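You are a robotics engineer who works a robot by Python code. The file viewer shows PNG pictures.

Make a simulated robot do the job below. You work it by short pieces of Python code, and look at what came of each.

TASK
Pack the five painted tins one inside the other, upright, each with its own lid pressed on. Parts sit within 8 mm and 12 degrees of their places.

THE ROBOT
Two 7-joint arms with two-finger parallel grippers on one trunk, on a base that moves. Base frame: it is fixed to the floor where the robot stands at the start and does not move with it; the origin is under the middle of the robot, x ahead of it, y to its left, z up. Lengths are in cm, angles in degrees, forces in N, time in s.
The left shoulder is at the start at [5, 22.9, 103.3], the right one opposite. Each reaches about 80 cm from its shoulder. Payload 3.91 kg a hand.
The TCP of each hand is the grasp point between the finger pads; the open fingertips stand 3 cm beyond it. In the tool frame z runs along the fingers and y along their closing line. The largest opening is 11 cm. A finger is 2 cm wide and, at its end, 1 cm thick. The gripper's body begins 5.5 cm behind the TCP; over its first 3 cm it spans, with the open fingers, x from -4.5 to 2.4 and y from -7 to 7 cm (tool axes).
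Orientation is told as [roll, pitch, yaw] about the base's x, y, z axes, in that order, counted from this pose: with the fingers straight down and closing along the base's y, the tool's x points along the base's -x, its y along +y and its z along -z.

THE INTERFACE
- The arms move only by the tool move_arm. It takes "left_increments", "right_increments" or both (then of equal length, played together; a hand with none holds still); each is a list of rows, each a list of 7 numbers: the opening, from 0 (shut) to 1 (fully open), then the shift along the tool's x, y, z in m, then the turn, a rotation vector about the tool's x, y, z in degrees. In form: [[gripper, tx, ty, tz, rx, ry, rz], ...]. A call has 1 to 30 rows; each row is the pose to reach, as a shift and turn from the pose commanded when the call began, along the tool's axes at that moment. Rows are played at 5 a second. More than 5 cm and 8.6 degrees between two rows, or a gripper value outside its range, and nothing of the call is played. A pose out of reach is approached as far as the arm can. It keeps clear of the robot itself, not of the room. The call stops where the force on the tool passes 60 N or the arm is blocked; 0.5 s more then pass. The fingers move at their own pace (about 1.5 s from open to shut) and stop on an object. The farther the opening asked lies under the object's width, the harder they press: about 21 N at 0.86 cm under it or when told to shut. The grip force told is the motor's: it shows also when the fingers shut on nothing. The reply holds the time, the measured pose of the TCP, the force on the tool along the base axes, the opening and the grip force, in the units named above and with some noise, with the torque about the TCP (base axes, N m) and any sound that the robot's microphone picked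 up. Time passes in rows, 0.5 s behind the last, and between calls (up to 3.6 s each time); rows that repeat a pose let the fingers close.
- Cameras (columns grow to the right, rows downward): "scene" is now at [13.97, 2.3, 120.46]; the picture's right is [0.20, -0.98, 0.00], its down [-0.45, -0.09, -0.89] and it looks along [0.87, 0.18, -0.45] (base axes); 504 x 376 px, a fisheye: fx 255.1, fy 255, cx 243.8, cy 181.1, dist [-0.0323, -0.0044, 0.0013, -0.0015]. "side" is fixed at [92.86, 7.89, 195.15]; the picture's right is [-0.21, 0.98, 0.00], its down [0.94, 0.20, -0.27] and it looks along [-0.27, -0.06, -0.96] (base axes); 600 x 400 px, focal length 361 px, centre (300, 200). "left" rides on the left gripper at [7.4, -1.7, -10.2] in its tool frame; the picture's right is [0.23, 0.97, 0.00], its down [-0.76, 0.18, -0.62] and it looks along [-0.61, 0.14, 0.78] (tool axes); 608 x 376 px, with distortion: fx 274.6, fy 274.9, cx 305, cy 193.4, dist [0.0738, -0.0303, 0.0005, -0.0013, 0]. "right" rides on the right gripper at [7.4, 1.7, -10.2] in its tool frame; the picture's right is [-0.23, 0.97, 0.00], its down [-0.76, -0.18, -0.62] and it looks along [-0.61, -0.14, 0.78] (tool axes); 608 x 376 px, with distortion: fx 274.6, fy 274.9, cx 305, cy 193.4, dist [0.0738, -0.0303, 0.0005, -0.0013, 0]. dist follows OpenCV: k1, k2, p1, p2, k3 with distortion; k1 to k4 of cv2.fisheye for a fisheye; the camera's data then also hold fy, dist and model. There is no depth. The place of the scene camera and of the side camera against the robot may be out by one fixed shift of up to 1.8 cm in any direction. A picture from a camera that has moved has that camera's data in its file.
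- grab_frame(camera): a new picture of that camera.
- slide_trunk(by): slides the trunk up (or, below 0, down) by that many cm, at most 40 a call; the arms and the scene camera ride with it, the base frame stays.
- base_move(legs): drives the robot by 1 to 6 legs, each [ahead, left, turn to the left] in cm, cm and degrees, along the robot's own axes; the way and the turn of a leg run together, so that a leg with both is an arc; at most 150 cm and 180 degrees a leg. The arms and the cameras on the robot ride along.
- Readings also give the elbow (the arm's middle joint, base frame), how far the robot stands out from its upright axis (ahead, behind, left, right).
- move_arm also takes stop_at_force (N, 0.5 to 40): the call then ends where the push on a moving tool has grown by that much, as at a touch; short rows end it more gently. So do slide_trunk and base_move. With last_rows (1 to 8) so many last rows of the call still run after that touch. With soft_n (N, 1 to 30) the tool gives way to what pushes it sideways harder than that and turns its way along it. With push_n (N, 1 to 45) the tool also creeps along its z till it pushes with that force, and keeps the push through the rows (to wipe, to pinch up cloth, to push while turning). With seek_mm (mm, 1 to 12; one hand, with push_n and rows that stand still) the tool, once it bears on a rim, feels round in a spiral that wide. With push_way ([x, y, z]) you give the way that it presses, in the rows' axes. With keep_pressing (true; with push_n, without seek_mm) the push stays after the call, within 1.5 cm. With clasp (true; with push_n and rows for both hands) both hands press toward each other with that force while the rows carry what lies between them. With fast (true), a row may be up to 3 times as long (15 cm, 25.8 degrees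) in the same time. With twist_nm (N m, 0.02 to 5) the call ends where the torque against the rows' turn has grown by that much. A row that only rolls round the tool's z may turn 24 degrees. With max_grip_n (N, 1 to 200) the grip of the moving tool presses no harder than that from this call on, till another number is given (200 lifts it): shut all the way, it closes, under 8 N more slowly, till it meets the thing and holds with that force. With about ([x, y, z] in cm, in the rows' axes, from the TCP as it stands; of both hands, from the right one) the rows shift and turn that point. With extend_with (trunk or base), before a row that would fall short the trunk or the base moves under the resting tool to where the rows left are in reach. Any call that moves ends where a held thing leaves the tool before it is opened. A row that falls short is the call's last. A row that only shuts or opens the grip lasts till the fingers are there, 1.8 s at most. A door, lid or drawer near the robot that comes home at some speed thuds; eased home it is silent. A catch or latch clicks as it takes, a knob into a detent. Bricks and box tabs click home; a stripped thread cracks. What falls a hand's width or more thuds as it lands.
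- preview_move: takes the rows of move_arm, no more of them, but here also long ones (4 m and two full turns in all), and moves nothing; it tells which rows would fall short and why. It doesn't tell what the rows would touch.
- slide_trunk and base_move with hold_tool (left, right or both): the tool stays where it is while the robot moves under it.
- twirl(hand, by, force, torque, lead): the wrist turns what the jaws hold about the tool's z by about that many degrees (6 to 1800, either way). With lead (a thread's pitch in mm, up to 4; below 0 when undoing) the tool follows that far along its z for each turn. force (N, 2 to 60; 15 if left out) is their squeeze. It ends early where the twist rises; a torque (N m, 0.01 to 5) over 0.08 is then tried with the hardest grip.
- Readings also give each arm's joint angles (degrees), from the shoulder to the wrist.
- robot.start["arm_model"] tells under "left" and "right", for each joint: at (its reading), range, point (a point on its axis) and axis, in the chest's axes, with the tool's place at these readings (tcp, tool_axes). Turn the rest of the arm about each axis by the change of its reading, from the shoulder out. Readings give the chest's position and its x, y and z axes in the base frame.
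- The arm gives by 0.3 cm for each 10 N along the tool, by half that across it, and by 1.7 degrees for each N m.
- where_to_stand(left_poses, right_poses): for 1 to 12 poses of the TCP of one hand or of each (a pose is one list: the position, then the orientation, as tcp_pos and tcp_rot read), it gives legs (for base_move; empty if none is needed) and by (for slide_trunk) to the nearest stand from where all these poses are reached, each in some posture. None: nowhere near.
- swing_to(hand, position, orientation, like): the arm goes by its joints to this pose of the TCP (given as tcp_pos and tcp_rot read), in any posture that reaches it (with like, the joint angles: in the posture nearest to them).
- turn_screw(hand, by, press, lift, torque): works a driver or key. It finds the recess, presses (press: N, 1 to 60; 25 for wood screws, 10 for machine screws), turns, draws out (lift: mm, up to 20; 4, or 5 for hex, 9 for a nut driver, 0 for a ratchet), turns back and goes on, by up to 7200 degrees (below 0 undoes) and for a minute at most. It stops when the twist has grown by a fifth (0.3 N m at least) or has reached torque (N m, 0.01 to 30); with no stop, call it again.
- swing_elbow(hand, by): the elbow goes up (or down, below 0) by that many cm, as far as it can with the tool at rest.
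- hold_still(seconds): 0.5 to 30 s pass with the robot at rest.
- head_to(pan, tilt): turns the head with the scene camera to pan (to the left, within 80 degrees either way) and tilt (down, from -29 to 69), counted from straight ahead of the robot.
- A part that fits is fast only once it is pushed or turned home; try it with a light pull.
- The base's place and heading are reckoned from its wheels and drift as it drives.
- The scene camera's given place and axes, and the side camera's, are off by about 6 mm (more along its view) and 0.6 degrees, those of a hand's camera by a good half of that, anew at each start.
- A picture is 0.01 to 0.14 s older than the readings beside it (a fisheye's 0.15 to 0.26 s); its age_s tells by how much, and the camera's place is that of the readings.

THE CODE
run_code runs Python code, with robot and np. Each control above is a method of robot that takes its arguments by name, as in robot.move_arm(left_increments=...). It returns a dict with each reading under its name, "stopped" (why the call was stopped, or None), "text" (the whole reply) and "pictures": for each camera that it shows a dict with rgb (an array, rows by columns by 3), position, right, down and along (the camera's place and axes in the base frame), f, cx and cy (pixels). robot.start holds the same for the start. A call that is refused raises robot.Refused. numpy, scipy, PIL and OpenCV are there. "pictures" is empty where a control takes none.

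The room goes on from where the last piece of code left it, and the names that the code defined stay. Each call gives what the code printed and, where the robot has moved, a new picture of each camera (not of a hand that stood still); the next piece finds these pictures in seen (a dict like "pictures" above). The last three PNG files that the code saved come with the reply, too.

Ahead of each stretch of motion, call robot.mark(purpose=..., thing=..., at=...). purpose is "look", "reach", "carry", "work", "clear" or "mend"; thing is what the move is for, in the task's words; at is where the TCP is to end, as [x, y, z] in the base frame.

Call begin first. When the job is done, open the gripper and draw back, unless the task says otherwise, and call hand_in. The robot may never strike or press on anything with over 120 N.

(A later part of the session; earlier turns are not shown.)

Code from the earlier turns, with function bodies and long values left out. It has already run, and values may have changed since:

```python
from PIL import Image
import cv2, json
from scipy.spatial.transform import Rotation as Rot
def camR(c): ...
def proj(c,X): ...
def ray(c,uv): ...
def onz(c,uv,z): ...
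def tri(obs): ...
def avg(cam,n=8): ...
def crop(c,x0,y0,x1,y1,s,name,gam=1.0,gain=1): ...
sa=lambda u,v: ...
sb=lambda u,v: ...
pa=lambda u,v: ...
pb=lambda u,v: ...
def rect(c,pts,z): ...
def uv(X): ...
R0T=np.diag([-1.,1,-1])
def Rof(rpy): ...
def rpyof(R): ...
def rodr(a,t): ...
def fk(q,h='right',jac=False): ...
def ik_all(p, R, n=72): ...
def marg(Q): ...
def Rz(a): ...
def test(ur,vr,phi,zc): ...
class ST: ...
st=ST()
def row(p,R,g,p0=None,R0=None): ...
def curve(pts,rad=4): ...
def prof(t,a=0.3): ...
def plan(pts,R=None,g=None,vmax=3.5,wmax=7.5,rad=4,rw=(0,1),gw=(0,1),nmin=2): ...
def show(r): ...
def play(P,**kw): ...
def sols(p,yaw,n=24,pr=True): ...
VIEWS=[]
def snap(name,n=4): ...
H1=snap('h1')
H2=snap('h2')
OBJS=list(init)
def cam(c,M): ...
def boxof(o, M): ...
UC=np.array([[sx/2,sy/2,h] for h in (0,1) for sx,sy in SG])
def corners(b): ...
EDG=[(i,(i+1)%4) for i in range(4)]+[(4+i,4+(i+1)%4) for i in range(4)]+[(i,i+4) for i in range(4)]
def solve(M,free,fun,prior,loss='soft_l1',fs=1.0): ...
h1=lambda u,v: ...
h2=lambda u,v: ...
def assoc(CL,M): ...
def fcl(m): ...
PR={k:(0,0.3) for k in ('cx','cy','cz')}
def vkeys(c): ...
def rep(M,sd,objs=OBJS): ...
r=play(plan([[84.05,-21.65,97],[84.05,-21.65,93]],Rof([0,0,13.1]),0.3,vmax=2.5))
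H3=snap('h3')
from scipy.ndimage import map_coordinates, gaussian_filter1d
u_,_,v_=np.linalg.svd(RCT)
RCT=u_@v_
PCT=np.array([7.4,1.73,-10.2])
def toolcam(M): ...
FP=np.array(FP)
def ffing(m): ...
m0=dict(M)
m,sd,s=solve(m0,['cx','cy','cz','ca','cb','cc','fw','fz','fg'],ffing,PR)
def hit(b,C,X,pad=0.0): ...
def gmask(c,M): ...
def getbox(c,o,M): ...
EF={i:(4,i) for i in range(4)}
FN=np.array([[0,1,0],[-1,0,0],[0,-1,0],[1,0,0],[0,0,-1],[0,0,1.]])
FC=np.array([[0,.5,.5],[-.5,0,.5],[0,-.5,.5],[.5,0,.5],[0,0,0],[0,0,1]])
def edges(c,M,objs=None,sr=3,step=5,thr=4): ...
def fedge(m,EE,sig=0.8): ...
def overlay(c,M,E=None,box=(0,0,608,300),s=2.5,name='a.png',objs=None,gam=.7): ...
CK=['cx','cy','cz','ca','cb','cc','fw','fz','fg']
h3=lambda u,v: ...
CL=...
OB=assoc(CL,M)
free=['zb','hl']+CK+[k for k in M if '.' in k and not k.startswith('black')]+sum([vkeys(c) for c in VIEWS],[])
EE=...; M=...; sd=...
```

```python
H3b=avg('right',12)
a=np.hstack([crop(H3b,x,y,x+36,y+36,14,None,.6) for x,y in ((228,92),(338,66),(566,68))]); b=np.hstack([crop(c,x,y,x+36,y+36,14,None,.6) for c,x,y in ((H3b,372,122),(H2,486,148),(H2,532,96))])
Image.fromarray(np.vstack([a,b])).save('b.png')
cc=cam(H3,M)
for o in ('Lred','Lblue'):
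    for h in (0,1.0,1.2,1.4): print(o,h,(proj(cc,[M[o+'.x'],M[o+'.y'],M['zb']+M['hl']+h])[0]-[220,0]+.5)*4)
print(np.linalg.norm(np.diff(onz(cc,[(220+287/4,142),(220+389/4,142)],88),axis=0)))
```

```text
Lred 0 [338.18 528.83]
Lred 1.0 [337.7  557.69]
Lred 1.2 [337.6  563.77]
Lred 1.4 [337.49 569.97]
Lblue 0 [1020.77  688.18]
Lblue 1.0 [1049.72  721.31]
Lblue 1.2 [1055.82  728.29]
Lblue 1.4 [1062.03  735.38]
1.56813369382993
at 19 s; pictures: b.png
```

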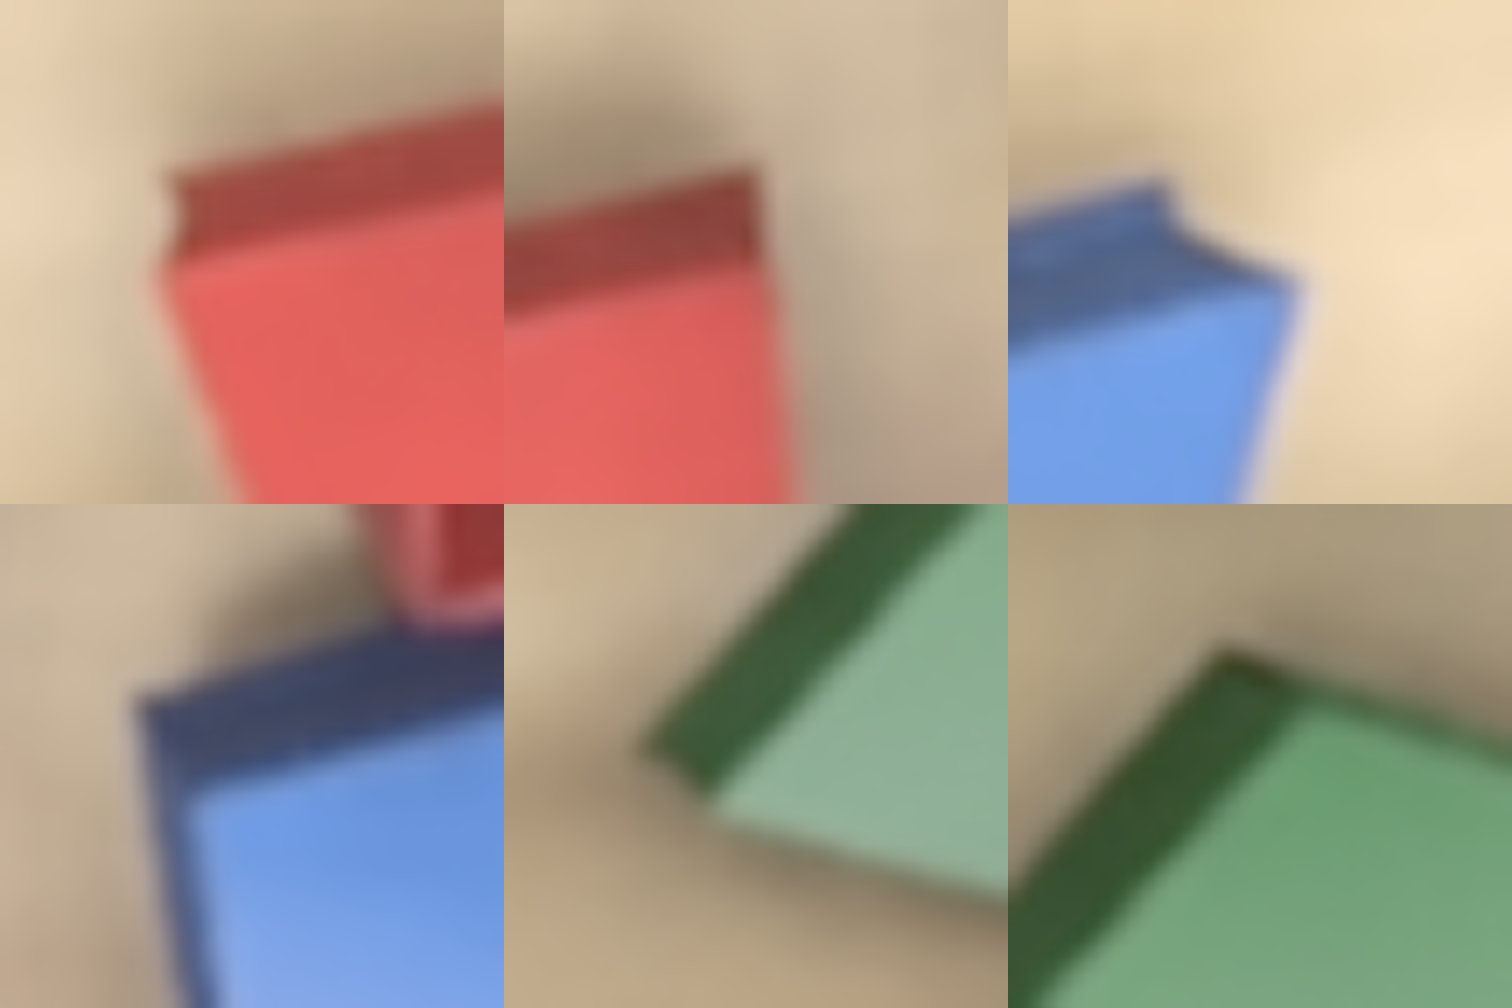

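```python
M['fl']=0.1; PR['fl']=(0.1,0.1); M['hl']=0.8
def bpts(o,b,Uc,m):
    loc=Uc*b[2]
    if o[0]=='L': loc[:,:2]+=Uc[:,:2]*2*m['fl']*(1-Uc[:,2:3])
    return b[0]+loc@b[1].T
def edges(c,M,objs=None,sr=3,step=5,thr=4):
    cc=cam(c,M); C=cc['position']; mask=gmask(c,M); present=c.get('objs',OBJS); B={o:getbox(c,o,M) for o in present}; out=[]
    img=c['rgb']; chs=[np.ascontiguousarray(img[:,:,ch]) for ch in range(3)]
    for o in (objs or present):
        if o not in B: continue
        b=B[o]; K=bpts(o,b,UC,M); dist=np.einsum('ij,ij->i',FN@b[1].T,C-(b[0]+(FC*b[2])@b[1].T)); vis=dist>0; ang=dist/dist[5]
        for ei,(i,j) in enumerate(EDG):
            f1,f2=EF[ei]
            if o[0]=='L':
                if ei>=8: continue
                a=ang[ei%4]+M['fl']/M['hl']
                if not((a>0.2) or (ei>=4 and a<-0.0) or (ei<4 and a>0.0)): continue
            elif vis[f1]==vis[f2]: continue
            t=np.linspace(0,1,201); Uc=UC[i]+np.outer(t,UC[j]-UC[i]); X=bpts(o,b,Uc,M)
            q=(X-C)@camR(cc).T; ok=(q[:,2]>0)&(np.hypot(q[:,0],q[:,1])<1.3*q[:,2])
            if ok.sum()<5: continue
            Uc,X=Uc[ok],X[ok]; p=proj(cc,X); s=np.r_[0,np.cumsum(np.linalg.norm(np.diff(p,axis=0),axis=1))]
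            if s[-1]<9: continue
            idx=np.searchsorted(s,np.arange(3.5,s[-1]-3.5,step)); T=np.gradient(p,axis=0)[idx]; T/=np.linalg.norm(T,axis=1)[:,None]; N=np.c_[-T[:,1],T[:,0]]
            Uc,X,p=Uc[idx],X[idx],p[idx]
            pin=proj(cc,X+0.02*(b[0]+b[1][:,2]*b[2][2]/2-X)); N*=np.sign(np.einsum('ij,ij->i',N,p-pin))[:,None]
            ok=(p[:,0]>5)&(p[:,0]<602)&(p[:,1]>4)&(p[:,1]<370)
            ok&=mask[np.clip(p[:,1].astype(int),0,375),np.clip(p[:,0].astype(int),0,607)]==0
            for o2,b2 in B.items():
                if o2!=o: h,tn=hit(b2,C,X,0.25); ok&=~(h&(tn<1)&~((o=='L'+o2)&(tn>0.9)))
            for k in np.where(ok)[0]:
                ss=np.arange(-sr-2,sr+2.01,.25); pp=p[k]+ss[:,None,None]*N[k]+np.arange(-2,3)[None,:,None]*T[k]
                pr=np.stack([map_coordinates(ch,[pp[...,1],pp[...,0]],order=1,mode='nearest').mean(1) for ch in chs],1)
                gr=np.linalg.norm(gaussian_filter1d(pr,2,axis=0,order=1),axis=1)*4; m=8+np.argmax(gr[8:-8])
                if gr[m]<thr or gr[m]<gr[m-1] or gr[m]<gr[m+1]: continue
                d=ss[m]+.25*.5*(gr[m-1]-gr[m+1])/(gr[m-1]-2*gr[m]+gr[m+1]-1e-9)
                out.append((o,ei,Uc[k],p[k]+d*N[k],N[k]))
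    E={}
    for o in set(x[0] for x in out):
        L=[x for x in out if x[0]==o]; E[o]=tuple(np.array([x[i] for x in L]) for i in range(1,5))
    return E
def eres(m,c,E):
    cc=cam(c,m); return {o:np.einsum('ij,ij->i',proj(cc,bpts(o,getbox(c,o,m),Uc,m))-p,N)+m.get('eb',0) for o,(ei,Uc,p,N) in E.items()}
def fedge(m,EE,sig=0.8):
    x=np.concatenate([v for c,E in EE for v in eres(m,c,E).values()]); return np.sign(x)*np.sqrt(np.log1p((x/.6)**2))*.6/sig
def erep(m,c,E,objs=None):
    for o,v in eres(m,c,E).items():
        if objs is None or o in objs: print(c['name'],o,{int(e):(int((E[o][0]==e).sum()),round(float(np.median(v[E[o][0]==e])),2)) for e in np.unique(E[o][0])})
def fcl(m):
    cs={}
    for c,o,i,p in OB:
        if c['name'] not in cs: cs[c['name']]=cam(c,m)
    return np.concatenate([proj(cs[c['name']],bpts(o,boxof(o,m),UC,m)[i])[0]-p for c,o,i,p in OB])/0.5
def overlay(c,M,E=None,box=(0,0,608,300),s=2.5,name='a.png',objs=None,gam=.7):
    x0,y0,x1,y1=box; a=crop(c,x0,y0,x1,y1,s,None,gam).copy(); cc=cam(c,M)
    T=lambda p:np.round(((p-[x0,y0]+.5)*s-.5)*16).astype(np.int32)
    for o in (objs or c.get('objs',OBJS)):
        K=bpts(o,getbox(c,o,M),UC,M)
        for i,j in EDG:
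            X=K[i]+np.outer(np.linspace(0,1,12),K[j]-K[i]); q=(X-cc['position'])@camR(cc).T; ok=(q[:,2]>0)&(np.hypot(q[:,0],q[:,1])<1.4*q[:,2])
            if ok.sum()>1: cv2.polylines(a,[T(proj(cc,X[ok]))],False,(0,255,255) if o[0]=='L' else (255,255,255),1,cv2.LINE_AA,4)
    for o,e in (E or {}).items():
        for p in T(e[2]): cv2.circle(a,tuple(int(v) for v in p),28,(255,0,255),-1,cv2.LINE_AA,4)
    Image.fromarray(a).save(name)
q4=lambda u,v:(u/4-.5,v/4-.5)
CL+=[(H1,'black',0,[q4(1317,438),q4(1477,549)]),(H1,'black',1,[q4(1330,531),q4(1511,644),q4(1398,758),q4(1225,657)])]; OB=assoc(CL,M)
free=['zb','zt','hl','fl','eb']+CK+[k for k in M if '.' in k]+sum([vkeys(c) for c in VIEWS],[])
M,sd,s=solve(M,[k for k in free if k!='eb'],lambda m:np.r_[fcl(m),ffing(m)],PR)
for it in range(2):
    EE=[(c,edges(c,M,sr=2)) for c in VIEWS]
    M,sd,s=solve(M,free,lambda m:np.r_[fedge(m,EE),fcl(m)*.5,ffing(m)],PR,loss='linear')
rep(M,sd); erep(M,*EE[2]); erep(M,*EE[1],['red','Lred'])
overlay(H3,M,EE[2][1],(220,0,608,240),4,'a.png')
```

```text
{'zb': (85.86, 0.13), 'zt': (85.0, 0.83), 'hl': (0.9, 0.02), 'kr': (0.8, 0.0), 'kh': (1.1, 0.0), 'cx': (-0.32, 0.03), 'cy': (-0.28, 0.05), 'cz': (-0.16, 0.1), 'ca': (-0.32, 0.12), 'cb': (0.14, 0.11), 'cc': (0.01, 0.1), 'fw': (0.95, 0.01), 'fz': (3.0, 0.05), 'fg': (0.07, 0.02), 'eb': (0.18, 0.07), 'fl': (0.09, 0.01)}
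Lred [ 84.02 -22.15 102.89   7.2    4.4 ] [0.07 0.04 0.2  0.03 0.02]
Lblue [ 87.03 -10.18 107.93  11.12   8.33] [0.08 0.04 0.15 0.04 0.03]
Lblack [102.14  -6.17 132.47  12.36   9.55] [0.12 0.07 0.43 0.08 0.08]
Lgreen [90.34  7.54 74.72  9.81  7.02] [0.11 0.07 0.29 0.05 0.04]
Lyellow [100.83   8.62 115.61   8.62   5.75] [0.14 0.09 0.56 0.08 0.1 ]
red [ 79.95 -13.94 105.1    6.92   4.21   3.14] [0.06 0.04 0.2  0.03 0.03 0.05]
yellow [109.92 -21.73  11.21   8.11   5.49   5.33] [0.15 0.14 0.84 0.13 0.2  0.15]
green [ 77.43   7.41 136.6    9.46   6.66   6.9 ] [0.1  0.06 0.35 0.07 0.07 0.14]
blue [ 95.71 -24.51  55.07  10.82   8.     9.1 ] [0.12 0.08 0.39 0.06 0.2  0.1 ]
black [ 67.12  30.62 103.27  11.98   9.15  11.13] [0.23 0.37 0.48 0.16 0.13 0.26]
h3 Lred {0: (23, -0.13), 4: (23, 0.1), 5: (8, -0.06), 6: (10, -0.08), 7: (7, 0.03)}
h3 blue {0: (2, 0.03)}
h3 red {0: (21, -0.02), 1: (14, -0.05), 6: (28, -0.03), 7: (19, -0.01), 10: (3, 0.5)}
h3 Lgreen {1: (2, -0.43)}
h3 Lblue {0: (5, -0.24), 4: (14, -0.02), 6: (24, -0.05), 7: (22, -0.07)}
h2 Lred {0: (15, 0.06), 3: (9, -0.04), 4: (15, 0.04), 5: (9, -0.24), 6: (14, 0.02)}
h2 red {0: (12, -0.05), 1: (10, -0.05), 6: (17, -0.22), 7: (12, -0.03), 10: (1, 0.27)}
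at 19 s; pictures: a.png
```

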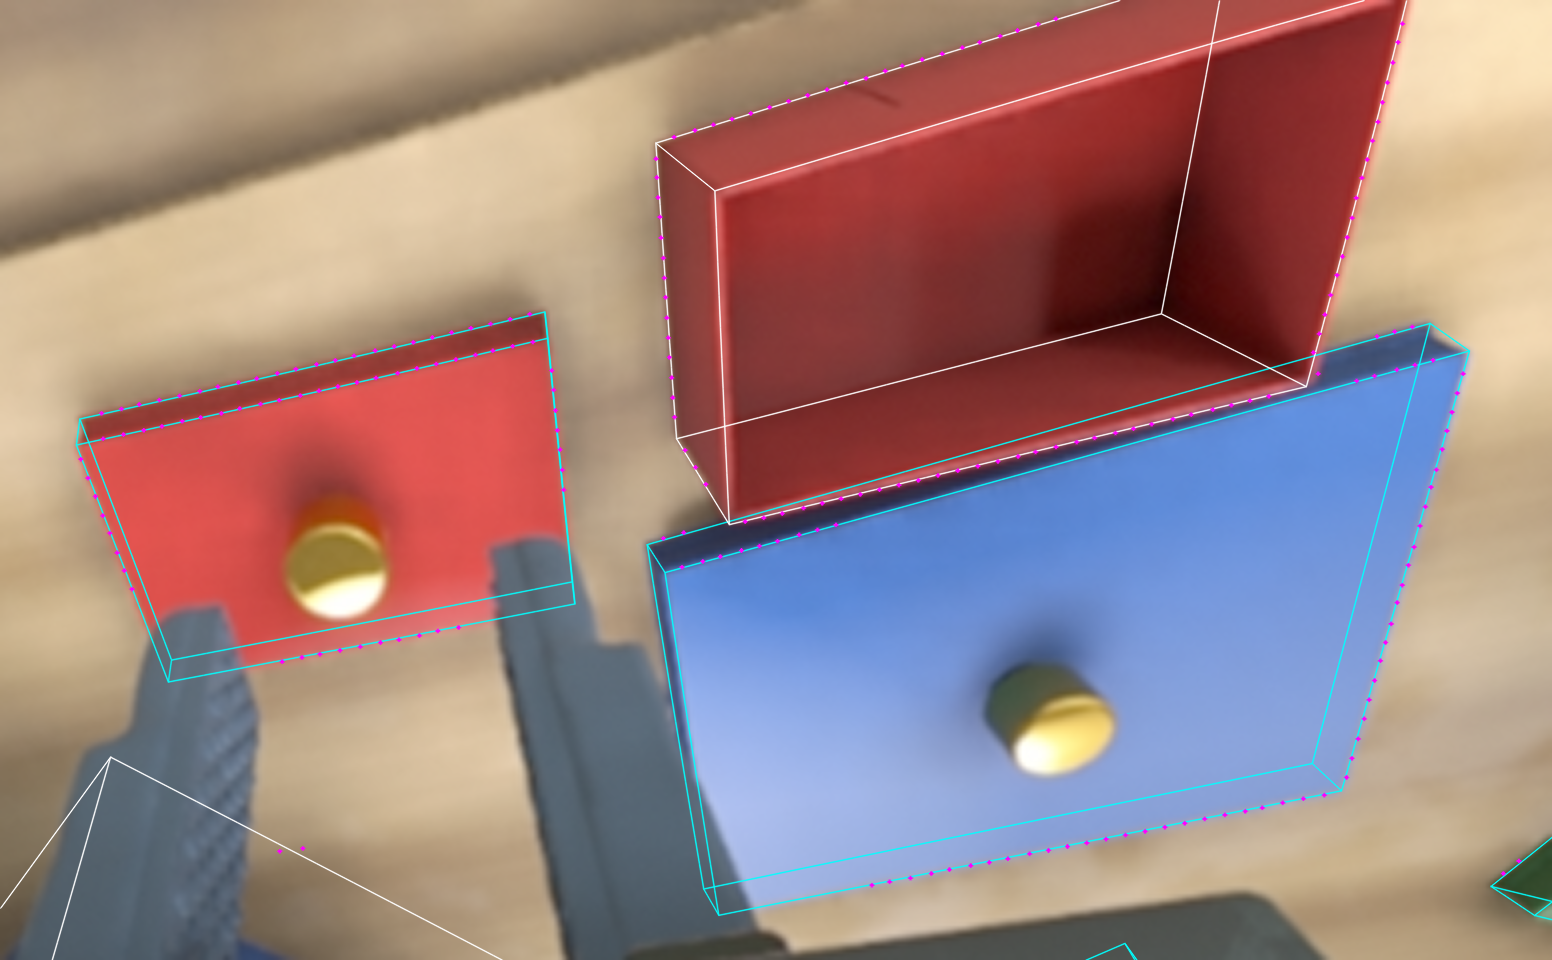

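```python
def tpose(c,M):
    cc=cam(c,M); tc=toolcam(M); R=camR(cc).T@camR(tc); return cc['position']-R@tc['position'],R
for c in VIEWS:
    p,R=tpose(c,M); print(p-c['cmd'][0],c['tcp']-c['cmd'][0],rpyof(R)-rpyof(c['cmd'][1]),c['rot']-rpyof(c['cmd'][1]))
st.p=st.p+[0.05,-0.06,0.06]; st.R=Rz(0.2)@st.R
tgt=[84.02,-22.15,89.9]
robot.mark(purpose="reach",thing="red lid",at=tgt)
r=play(plan([[84.02,-22.15,91.5],tgt],Rof([0,0,12.9]),0.27,vmax=1.0,rad=1),stop_at_force=5)
if not r['stopped']:
    r=play([(st.p,st.R,0.0)])
H4=snap('h4'); crop(H4,190,0,608,280,3.5,'a.png',.7)
```

```text
[-0.07 -0.03  0.01] [0. 0. 0.] [-0.15  0.09  0.01] [-0.05 -0.07 -0.03]
[-0.03 -0.05  0.14] [ 0.02 -0.1  -0.02] [0.06 0.15 0.17] [0.1 0.1 0.2]
[ 0.   -0.06  0.05] [ 0.12 -0.05  0.09] [-0.08  0.33  0.33] [-0.1  0.1  0.3]
time_s: 20.3
right_tcp_pos: [83.87, -22.07, 89.92]
right_tcp_rot: [-0.1, 0.2, 12.9]
right_wrist_force: [-0.9, 0.1, -1.2]
right_moment: [0.02, 0.0, -0.03]
right_finger_gap: 3.2
right_grasp_force: 0.1
right_joint angles: [96.8, 121.5, -116.8, 119.6, -103.8, 74.0, -131.3]
right_elbow: [68.59, -46.47, 117.96]
right joints allow a turn about the tool's z of: [320.0, -40.0]
chest position: [29.46, -13.46, 120.31]
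stops so far: 1
cmd [ 84.02 -22.15  89.9 ] [ 0.   0.  12.9]
time_s: 21.1
right_tcp_pos: [83.87, -22.07, 89.92]
right_tcp_rot: [-0.1, 0.2, 12.9]
right_wrist_force: [-0.1, 0.6, -1.0]
right_mean force: [-0.03, -0.1, -0.01]
right_moment: [0.02, 0.01, -0.02]
right_finger_gap: 1.47
right_grasp_force: 21.1
right_joint angles: [96.8, 121.5, -116.8, 119.5, -103.8, 73.9, -131.3]
right_elbow: [68.59, -46.47, 117.96]
right joints allow a turn about the tool's z of: [320.0, -40.0]
chest position: [29.45, -13.47, 120.31]
stops so far: 1
cmd [ 84.02 -22.15  89.9 ] [ 0.   0.  12.9]
at 21 s; pictures: scene, right, side, a.png
```

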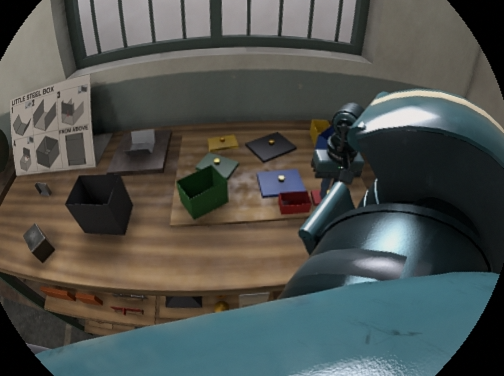

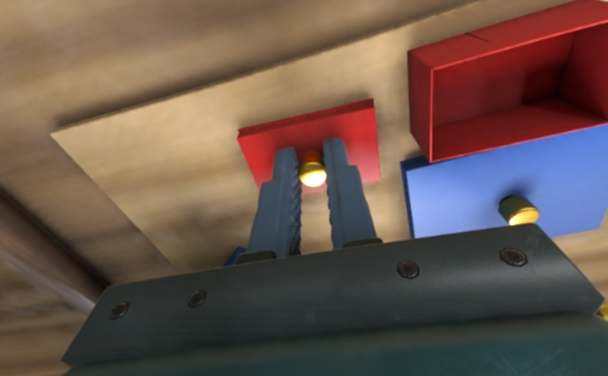

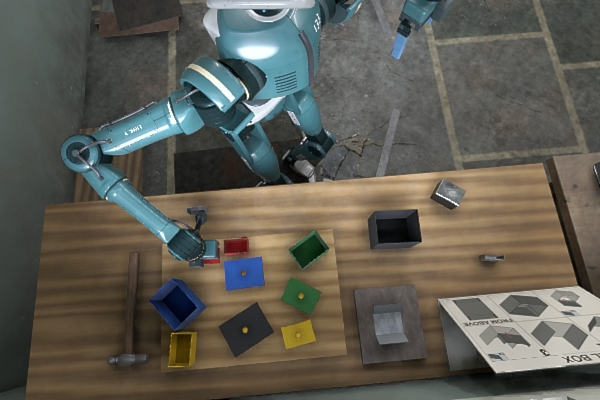

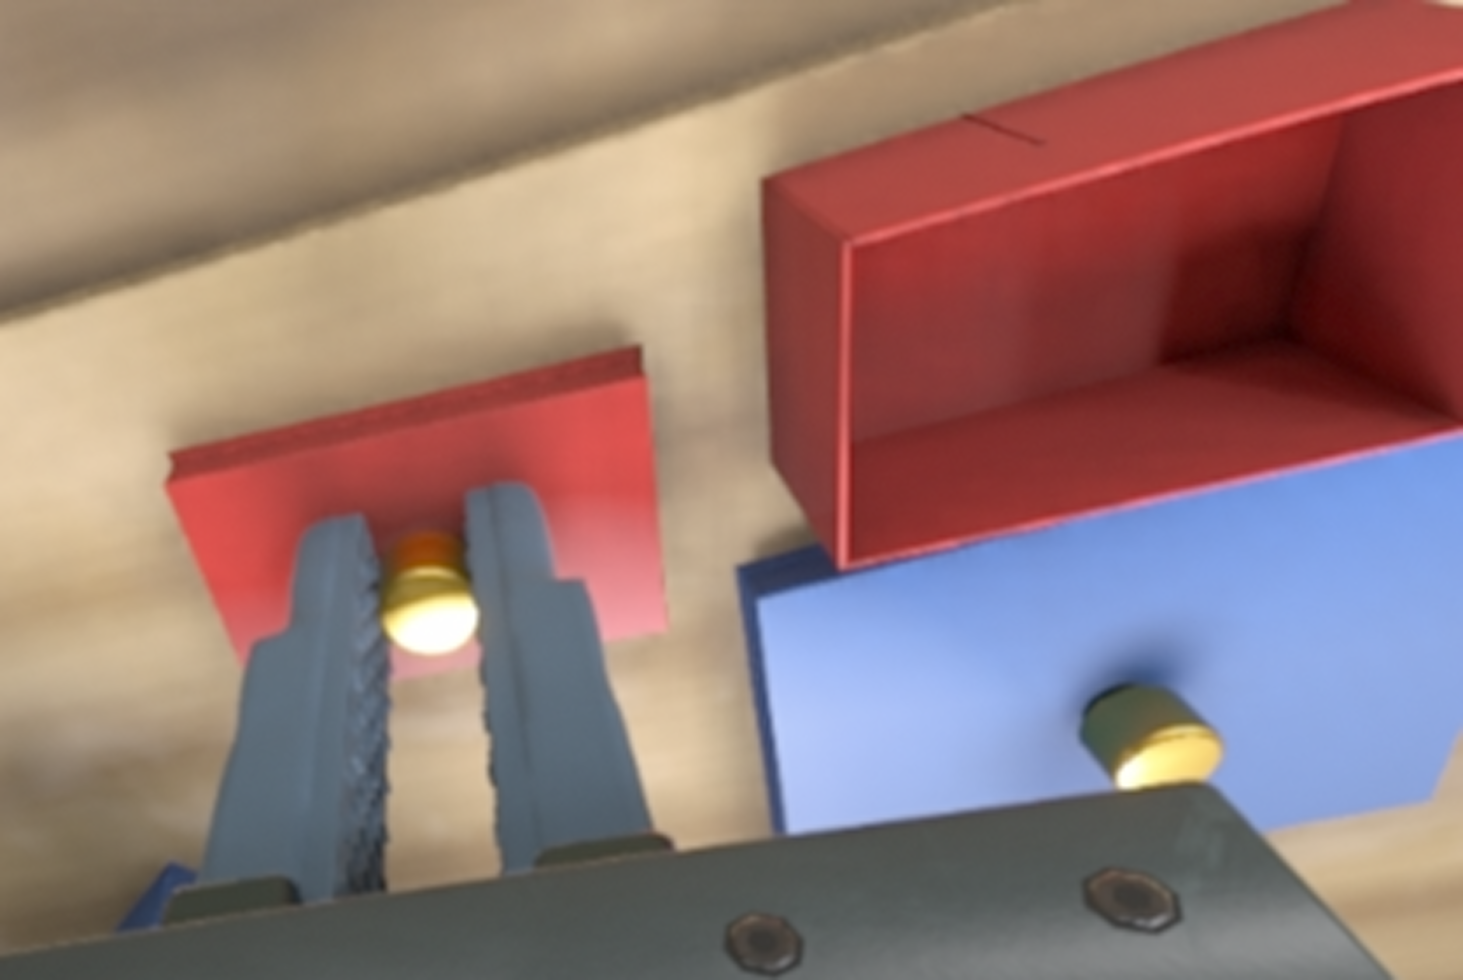

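```python
def mkheld(tag,lid,tin=None):
    def fl(c,m):
        p,R=tpose(c,m); Rl=R@Rot.from_rotvec([m[tag+'_rx'],m[tag+'_ry'],0],degrees=True).as_matrix()@R0T@Rz(90+m[tag+'_a'])
        top=p+R@[m[tag+'_x'],m[tag+'_y'],m[tag+'_z']]
        return top-Rl[:,2]*m['hl'],Rl,np.array([m[lid+'.L'],m[lid+'.W'],m['hl']])
    def ft(c,m):
        o,Rl,d=fl(c,m); H=m[tin+'.H']
        return o+Rl[:,2]*(m['hl']-0.12-H),Rl,np.array([m[tin+'.L'],m[tin+'.W'],H])
    return {lid:fl,tin:ft} if tin else {lid:fl}
def hkeys(tag,frm=None):
    ks=[tag+'_'+k for k in ('x','y','z','a','rx','ry')]
    for k,v,s in zip(ks,(0,0,3.12,0,0,0),(.3,.1,.15,2,.4,.4)):
        if frm: v=M[frm+k[len(tag):]]
        M.setdefault(k,v); PR.setdefault(k,(v,s))
    return ks
ONBOARD=[]
def fboard(m):
    out=[]
    for c,o in ONBOARD:
        b=getbox(c,o,m); out+=[(b[0][2]-m['zb'])/.02,b[1][0,2]/.004,b[1][1,2]/.004]
    return np.array(out)
ED={c['name']:E for c,E in EE}
def local(c,keys,srs=(5,2),objs=None,pri=None):
    global M
    pr=dict(PR); pr.update(pri or {})
    for sr in srs:
        E=edges(c,M,objs,sr=sr); M,sd,s=solve(M,keys,lambda m:np.r_[fedge(m,[(c,E)]),fboard(m)],pr,loss='linear')
    ED[c['name']]=edges(c,M,sr=2); return sd
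def bundle(extra=[]):
    global M,sd
    vs=[c for c in VIEWS if c['name'] in ED and ED[c['name']]]
    fr=['zb','zt','hl','fl','eb']+CK+[k for k in M if '.' in k or '_' in k]+sum([vkeys(c) for c in vs],[])+extra
    x=np.array([M.get(k,0.) for k in fr]); pk=[k for k in fr if k in PR]
    blocks=[(lambda m,c=c:np.concatenate(list(eres(m,c,ED[c['name']]).values())),c) for c in vs]+[(lambda m:np.r_[fcl(m)*.3,ffing(m),fboard(m)],None)]
    class Tr(dict):
        def __getitem__(s,k): s.used.add(k); return dict.__getitem__(s,k)
        def get(s,k,d=None): s.used.add(k); return dict.get(s,k,d)
    for it in range(3):
        m=dict(M); m.update(zip(fr,x)); Js=[];rs=[];rob=[]
        for f,c in blocks:
            t=Tr(m); t.used=set(); r0=f(t); J=np.zeros((len(r0),len(fr)))
            for i,k in enumerate(fr):
                if k in t.used: m[k]+=1e-4; J[:,i]=(f(m)-r0)/1e-4; m[k]-=1e-4
            Js.append(J); rs.append(r0); rob.append(np.full(len(r0),c is not None))
        J=np.zeros((len(pk),len(fr)))
        for j,k in enumerate(pk): J[j,fr.index(k)]=1/PR[k][1]
        Js.append(J); rs.append([(m[k]-PR[k][0])/PR[k][1] for k in pk]); rob.append(np.zeros(len(pk),bool))
        J=np.vstack(Js); r0=np.concatenate(rs); rob=np.concatenate(rob); dx=np.zeros(len(fr))
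        for j in range(8):
            w=np.where(rob,1/(0.8**2*(1+((r0+J@dx)/.6)**2)),1); A=J.T@(J*w[:,None])+1e-6*np.eye(len(fr)); dx=-np.linalg.solve(A,J.T@(w*r0))
        x=x+dx
    M=dict(M); M.update(zip(fr,x)); sd=dict(zip(fr,np.sqrt(np.diag(np.linalg.inv(A)))))
H4['held']=mkheld('g1','Lred'); ks=hkeys('g1'); ONBOARD.append((H4,'Lred'))
local(H4,ks+vkeys(H4)); bundle(); rep(M,sd,['Lred','red']); erep(M,H4,ED['h4']); print(tpose(H4,M)[0],rpyof(tpose(H4,M)[1]))
def goal(c,o,x,y,a,zbot=None):
    # commanded pose that puts held o (bottom centre) at x,y,(zbot), level, long axis a
    b=getbox(c,o,M); cur=np.degrees(np.arctan2(b[1][1,0],b[1][0,0])); a=cur+((a-cur+90)%180-90) if not isinstance(a,tuple) else cur+a[1]+((a[0]-cur-a[1]+90)%180-90)
    dR=Rz(a)@b[1].T; p,R=tpose(c,M); pn=np.array([x,y,b[0][2] if zbot is None else zbot])+dR@(p-b[0])
    return c['cmd'][0]+pn-p, dR@c['cmd'][1]
p,R=goal(H4,'Lred',M['red.x'],M['red.y'],M['red.a'],M['zb']+M['red.H']+1.0); print(p,rpyof(R))
robot.mark(purpose="carry",thing="red lid",at=[float(v) for v in p])
r=play(plan([st.p+[0,0,5.2],p],R,vmax=2.2,rad=2.2)); H5=snap('h5'); crop(H5,190,0,608,280,3.5,'a.png',.7)
```

```text
{'zb': (85.96, 0.1), 'zt': (85.08, 0.84), 'hl': (0.91, 0.03), 'kr': (0.8, 0.0), 'kh': (1.1, 0.0), 'cx': (-0.34, 0.03), 'cy': (-0.27, 0.04), 'cz': (-0.18, 0.08), 'ca': (-0.35, 0.11), 'cb': (0.07, 0.1), 'cc': (0.02, 0.1), 'fw': (0.95, 0.01), 'fz': (3.0, 0.05), 'fg': (0.08, 0.02), 'eb': (0.11, 0.08), 'fl': (0.09, 0.01), 'g1_x': (-0.12, 0.05), 'g1_y': (0.01, 0.02), 'g1_z': (3.13, 0.09), 'g1_a': (0.08, 0.22), 'g1_rx': (-0.09, 0.2), 'g1_ry': (-0.23, 0.2)}
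Lred [ 83.97 -22.14 102.97   7.22   4.4 ] [0.06 0.03 0.2  0.03 0.02]
red [ 79.91 -13.93 105.32   6.93   4.23   3.08] [0.05 0.03 0.17 0.03 0.02 0.04]
h4 red {0: (32, 0.04), 1: (15, 0.01), 6: (33, 0.51), 10: (6, 0.3)}
h4 Lred {0: (27, -0.05), 4: (27, 0.01), 5: (7, -0.35), 6: (3, -1.08), 7: (13, -0.18)}
h4 blue {1: (1, 1.39)}
h4 Lblue {0: (3, 0.27), 1: (14, -0.07), 4: (3, 0.81), 5: (12, -0.0), 6: (7, -1.01)}
[ 83.87 -22.17  90.01] [-0.13  0.31 12.95]
[ 79.95 -13.94  93.97] [ 0.04 -0.08 15.19]
time_s: 23.3
right_tcp_pos: [79.78, -14.02, 93.93]
right_tcp_rot: [0.0, -0.1, 14.9]
right_wrist_force: [0.1, 0.7, -0.2]
right_moment: [0.02, 0.0, 0.0]
right_finger_gap: 1.47
right_grasp_force: 21.4
right_joint angles: [99.0, 111.0, -113.2, 129.5, -102.1, 80.8, -114.1]
right_elbow: [73.23, -42.79, 118.11]
right joints allow a turn about the tool's z of: [290.0, -50.0]
chest position: [29.46, -13.46, 120.3]
stops so far: 1
cmd [ 79.95 -13.94  93.97] [ 0.04 -0.08 15.19]
at 23 s; pictures: scene, right, side, a.png
```

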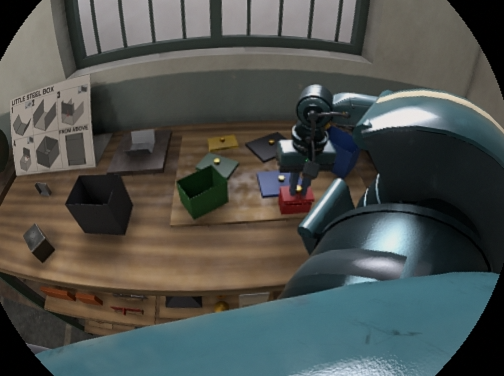

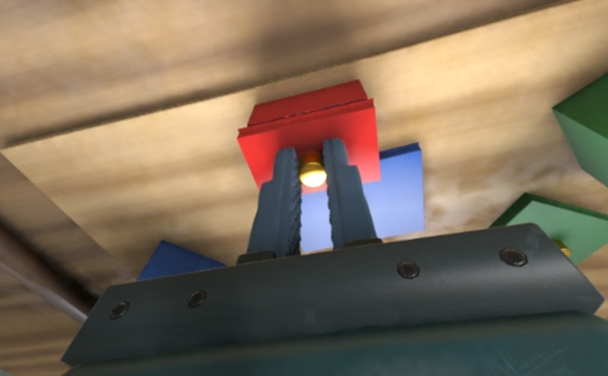

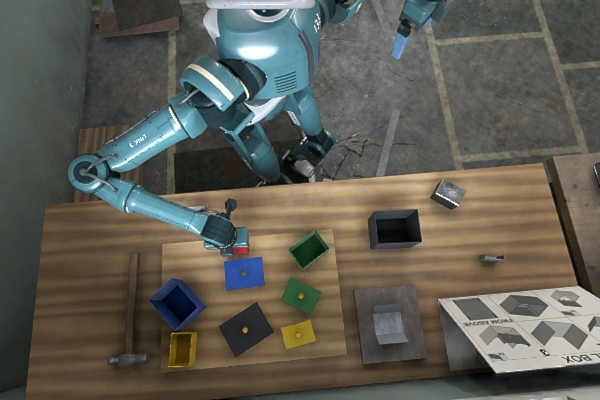

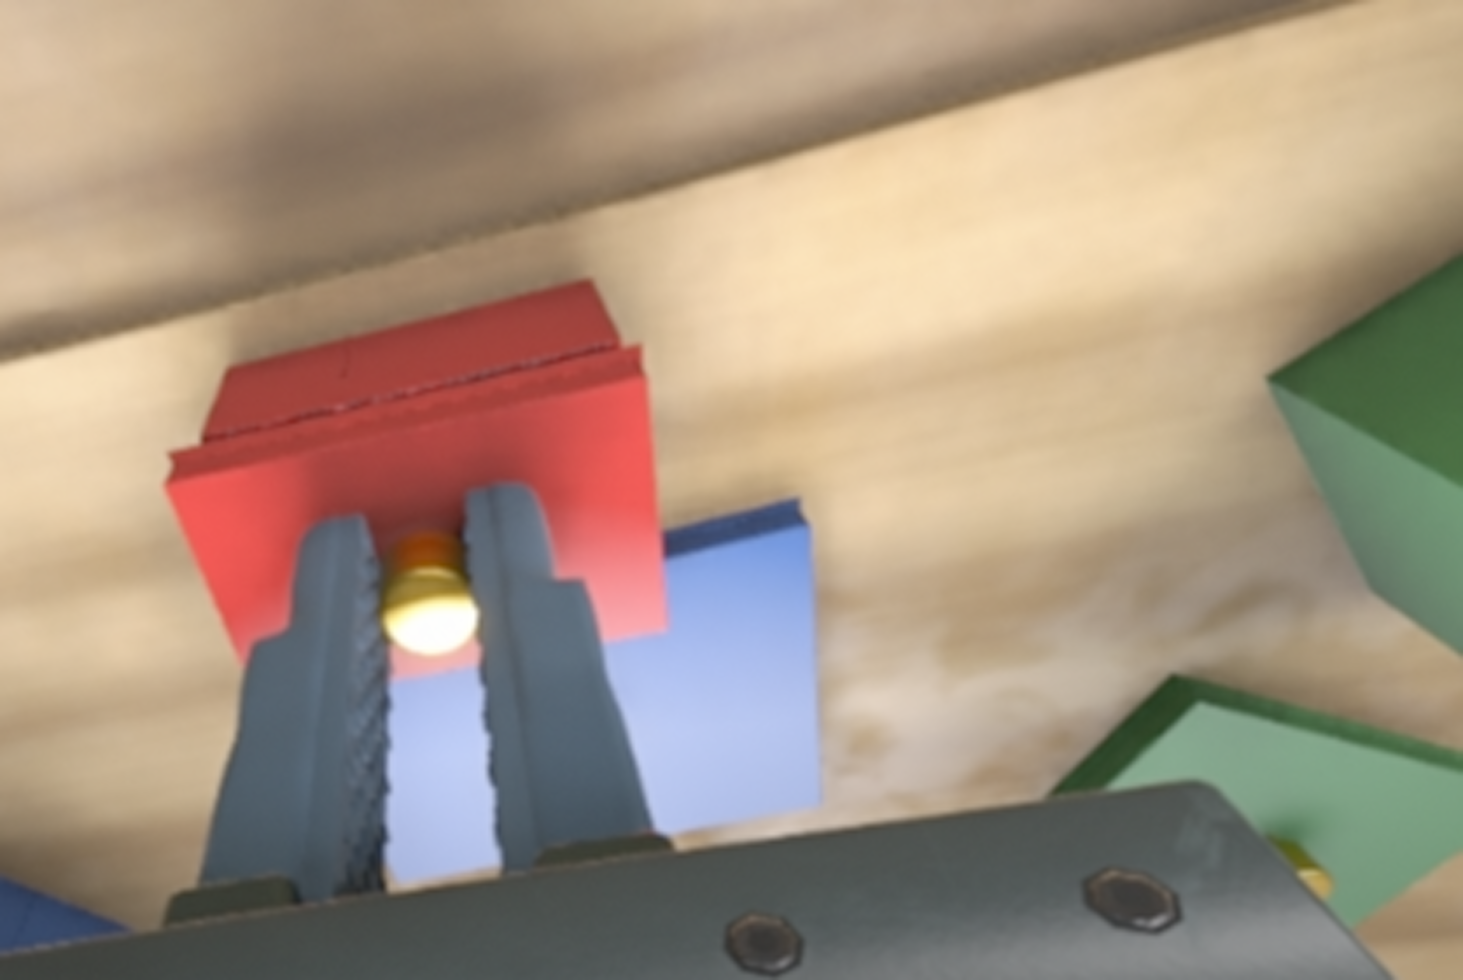

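```python
H5['held']=mkheld('g1','Lred')
local(H5,vkeys(H5))
for c in VIEWS: ED[c['name']]=edges(c,M,sr=2)
def drop(c,o,eis):
    E=ED[c['name']]
    if o in E:
        k=~np.isin(E[o][0],eis)
        if k.any(): E[o]=tuple(x[k] for x in E[o])
        else: del E[o]
drop(H5,'Lred',[0])
bundle(); rep(M,sd); erep(M,H5,ED['h5']); erep(M,H4,ED['h4']); print(tpose(H5,M)[0],rpyof(tpose(H5,M)[1]))
def rel(c,o,t):
    a=getbox(c,o,M); b=getbox(c,t,M); d=b[1].T@(a[0]-b[0]); e=Rot.from_matrix(b[1].T@a[1]).as_euler('xyz',degrees=True)
    print(o,'vs',t,'long,short',d[:2],'bottom over rim %.2f'%(d[2]-b[2][2]),'over floor %.2f'%d[2],'tilt',e[:2],'yaw %.2f'%((e[2]+90)%180-90))
rel(H5,'Lred','red'); print([np.array([M[k] for k in vkeys(c)]) for c in VIEWS])
overlay(H5,M,ED['h5'],(220,60,440,240),6,'a.png'); overlay(H4,M,ED['h4'],(220,0,608,240),4,'b.png')
```

```text
{'zb': (85.97, 0.09), 'zt': (85.11, 0.84), 'hl': (0.92, 0.02), 'kr': (0.8, 0.0), 'kh': (1.1, 0.0), 'cx': (-0.32, 0.03), 'cy': (-0.28, 0.04), 'cz': (-0.17, 0.08), 'ca': (-0.33, 0.1), 'cb': (0.14, 0.1), 'cc': (-0.02, 0.09), 'fw': (0.95, 0.01), 'fz': (3.0, 0.05), 'fg': (0.07, 0.02), 'eb': (0.1, 0.08), 'fl': (0.09, 0.01), 'g1_x': (-0.12, 0.05), 'g1_y': (0.01, 0.01), 'g1_z': (3.11, 0.09), 'g1_a': (0.11, 0.19), 'g1_rx': (-0.11, 0.2), 'g1_ry': (-0.27, 0.2)}
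Lred [ 83.99 -22.11 102.91   7.22   4.4 ] [0.05 0.03 0.2  0.03 0.02]
Lblue [ 87.   -10.18 107.94  11.12   8.33] [0.06 0.03 0.14 0.03 0.03]
Lblack [102.08  -6.16 132.51  12.36   9.58] [0.1  0.06 0.46 0.08 0.08]
Lgreen [90.31  7.53 74.8   9.84  7.03] [0.09 0.06 0.25 0.05 0.04]
Lyellow [100.77   8.61 115.71   8.6    5.77] [0.12 0.08 0.64 0.09 0.11]
red [ 79.94 -13.89 105.23   6.94   4.23   3.06] [0.05 0.03 0.16 0.02 0.02 0.04]
yellow [109.88 -21.72  11.08   8.16   5.49   5.34] [0.14 0.13 1.03 0.14 0.2  0.17]
green [ 77.42   7.41 136.81   9.48   6.71   6.85] [0.08 0.05 0.27 0.07 0.06 0.14]
blue [ 95.65 -24.46  55.08  10.8    8.     9.04] [0.11 0.07 0.36 0.06 0.2  0.12]
black [ 67.12  30.55 103.35  11.98   9.16  11.13] [0.23 0.37 0.56 0.16 0.13 0.27]
h5 Lred {4: (27, -0.03), 5: (7, -0.17), 6: (2, -0.81), 7: (14, -0.03)}
h5 green {0: (12, 0.0), 1: (13, 0.03), 10: (5, -0.16)}
h5 blue {0: (2, 1.65), 10: (1, 0.11)}
h5 red {0: (21, 0.03), 8: (3, -0.12), 9: (3, 0.43)}
h5 Lgreen {0: (15, -0.19), 1: (8, -0.06), 4: (14, 0.07), 5: (4, 0.13), 7: (4, -0.24)}
h5 Lblue {0: (7, 0.0), 4: (7, 0.06), 7: (15, 0.05)}
h4 red {0: (31, 0.06), 1: (16, -0.05), 6: (31, 0.48), 10: (6, 0.3)}
h4 Lred {0: (27, -0.03), 4: (27, 0.01), 5: (7, -0.15), 6: (2, -0.84), 7: (14, -0.06)}
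h4 Lblue {0: (3, 0.23), 1: (14, -0.08), 4: (3, 0.67), 5: (12, -0.01), 6: (7, -0.7), 7: (2, -0.93)}
[ 79.82 -14.    93.98] [ 0.01  0.02 14.93]
Lred vs red long,short [-0.06  0.01] bottom over rim 0.92 over floor 3.98 tilt [-0.25 -0.12] yaw -0.19
[array([ 0.  , -0.  ,  0.01,  0.  , -0.02, -0.02]), array([-0.02,  0.04,  0.03,  0.04, -0.02,  0.05]), array([ 0.02,  0.03,  0.05,  0.05, -0.08,  0.04]), array([ 0.03,  0.01, -0.04, -0.01,  0.08, -0.05]), array([-0.03, -0.08, -0.04, -0.07,  0.03, -0.03])]
at 23 s; pictures: a.png, b.png
```

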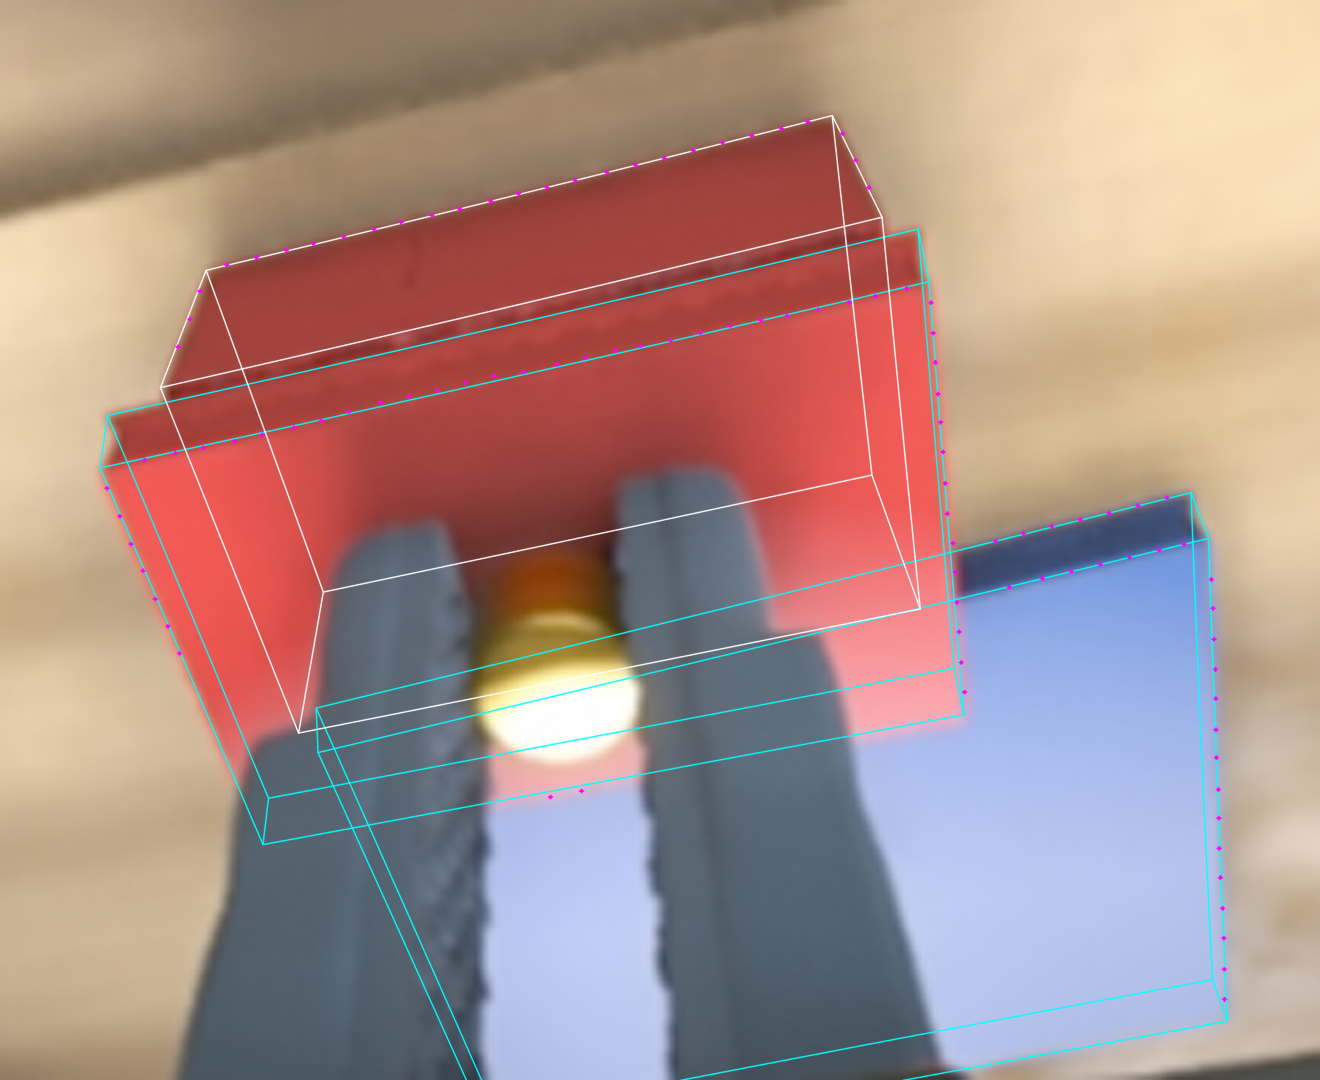

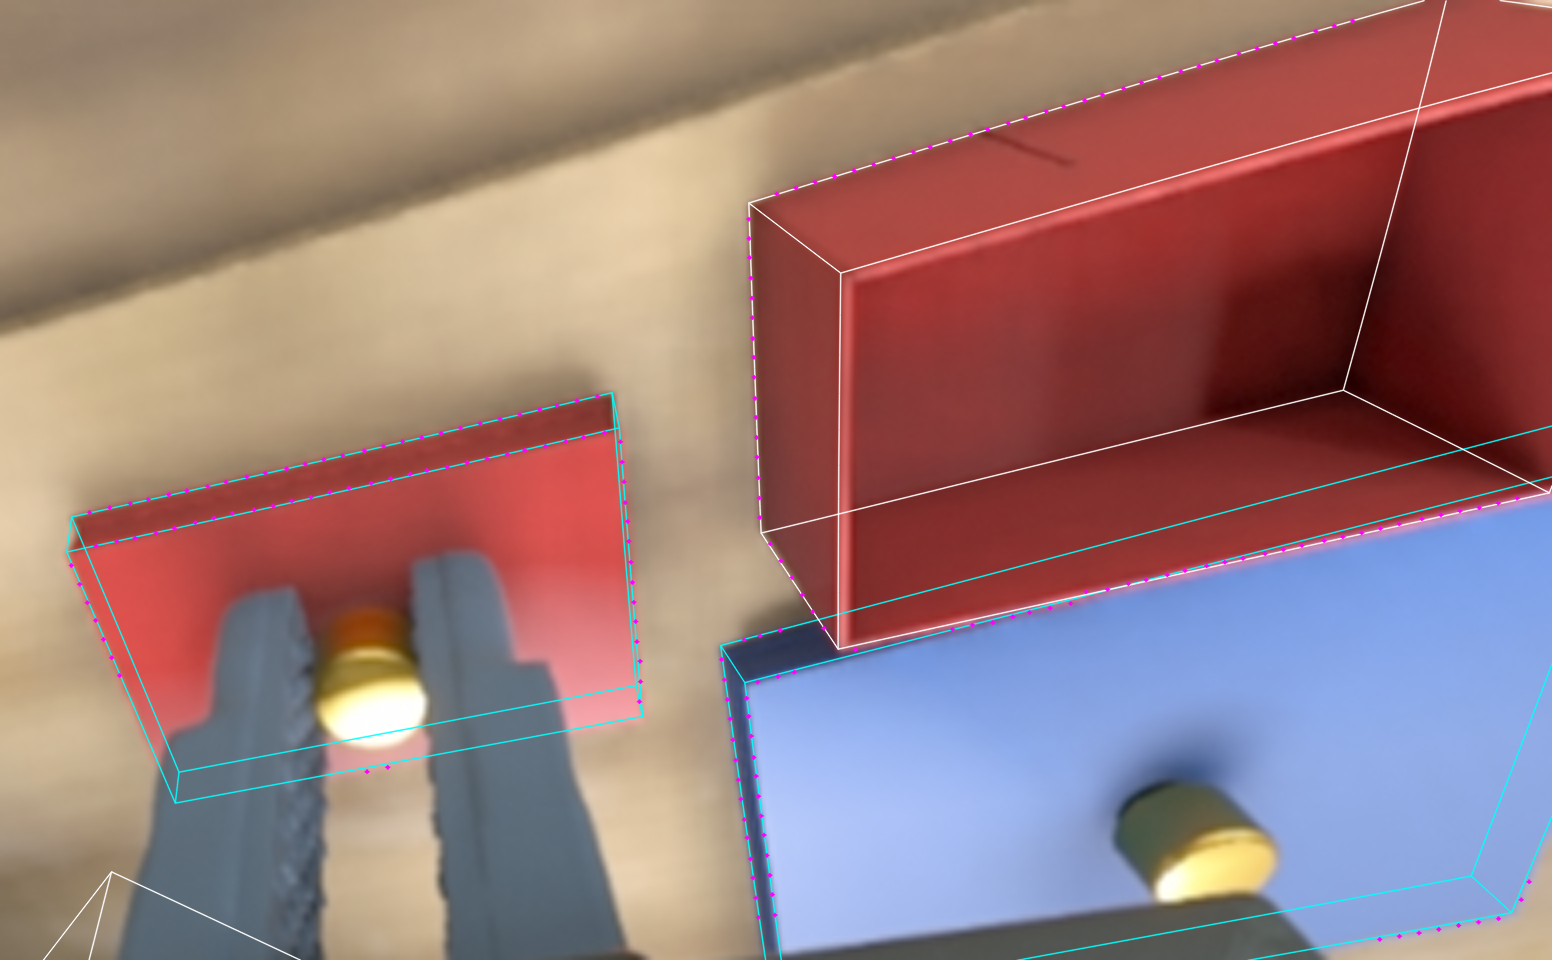

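```python
def seat(c,lid,tin,zfloor=None,f=3):
    rim=(M['zb'] if zfloor is None else zfloor)+M[tin+'.H']
    p,R=goal(c,lid,M[tin+'.x'],M[tin+'.y'],M[tin+'.a'],rim); print('rim-level tcp',p,rpyof(R),'home z',p[2]-0.8)
    robot.mark(purpose="carry",thing=tin+" lid",at=[float(p[0]),float(p[1]),float(p[2]-0.8)])
    st.goal=(p,R)
    return play([(p+[0,0,d],R,0.0) for d in (0.55,0.25,0.05,-0.15,-0.35,-0.55,-0.75,-0.95)],stop_at_force=f)
r=seat(H5,'Lred','red'); H6=snap('h6'); H6['held']=mkheld('g1','Lred'); local(H6,vkeys(H6)); rel(H6,'Lred','red'); erep(M,H6,ED['h6']); del ED['h6']
crop(H6,220,60,440,240,6,'a.png',.7)
```

```text
rim-level tcp [ 79.96 -13.86  93.05] [-0.08  0.18 15.38] home z 92.25210465161919
time_s: 24.8
right_tcp_pos: [80.01, -14.02, 92.99]
right_tcp_rot: [0.0, -0.1, 14.9]
right_wrist_force: [-0.4, 0.4, -0.6]
right_moment: [0.0, 0.0, -0.02]
right_finger_gap: 1.47
right_grasp_force: 21.5
right_joint angles: [98.1, 110.1, -114.4, 128.8, -102.9, 78.8, -113.7]
right_elbow: [73.44, -42.44, 118.19]
right joints allow a turn about the tool's z of: [290.0, -60.0]
chest position: [29.44, -13.47, 120.3]
stops so far: 1
stopped in row 5 (right hand): the force on the tool changed by as much as was asked; the commanded pose now lies on the row's line, as far along as the tool got
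cmd [ 80.01 -14.02  92.99] [-0.  -0.1 14.9]
Lred vs red long,short [ 0.04 -0.06] bottom over rim 0.03 over floor 3.09 tilt [-0.27 -0.13] yaw -0.24
h6 Lred {0: (26, -0.37), 4: (27, -0.12), 5: (7, -0.16), 6: (2, -0.52), 7: (14, -0.13)}
h6 green {0: (10, -0.08), 1: (13, 0.14), 10: (3, -0.21)}
h6 blue {0: (1, 1.37)}
h6 red {0: (21, 0.13), 8: (3, -0.17), 9: (3, 0.6)}
h6 Lgreen {0: (15, -0.15), 1: (5, -0.2), 4: (13, 0.13), 5: (2, 0.08), 7: (2, -0.31)}
h6 Lblue {0: (7, -0.21), 4: (8, -0.09), 7: (14, -0.01)}
at 25 s; pictures: scene, right, side, a.png
```

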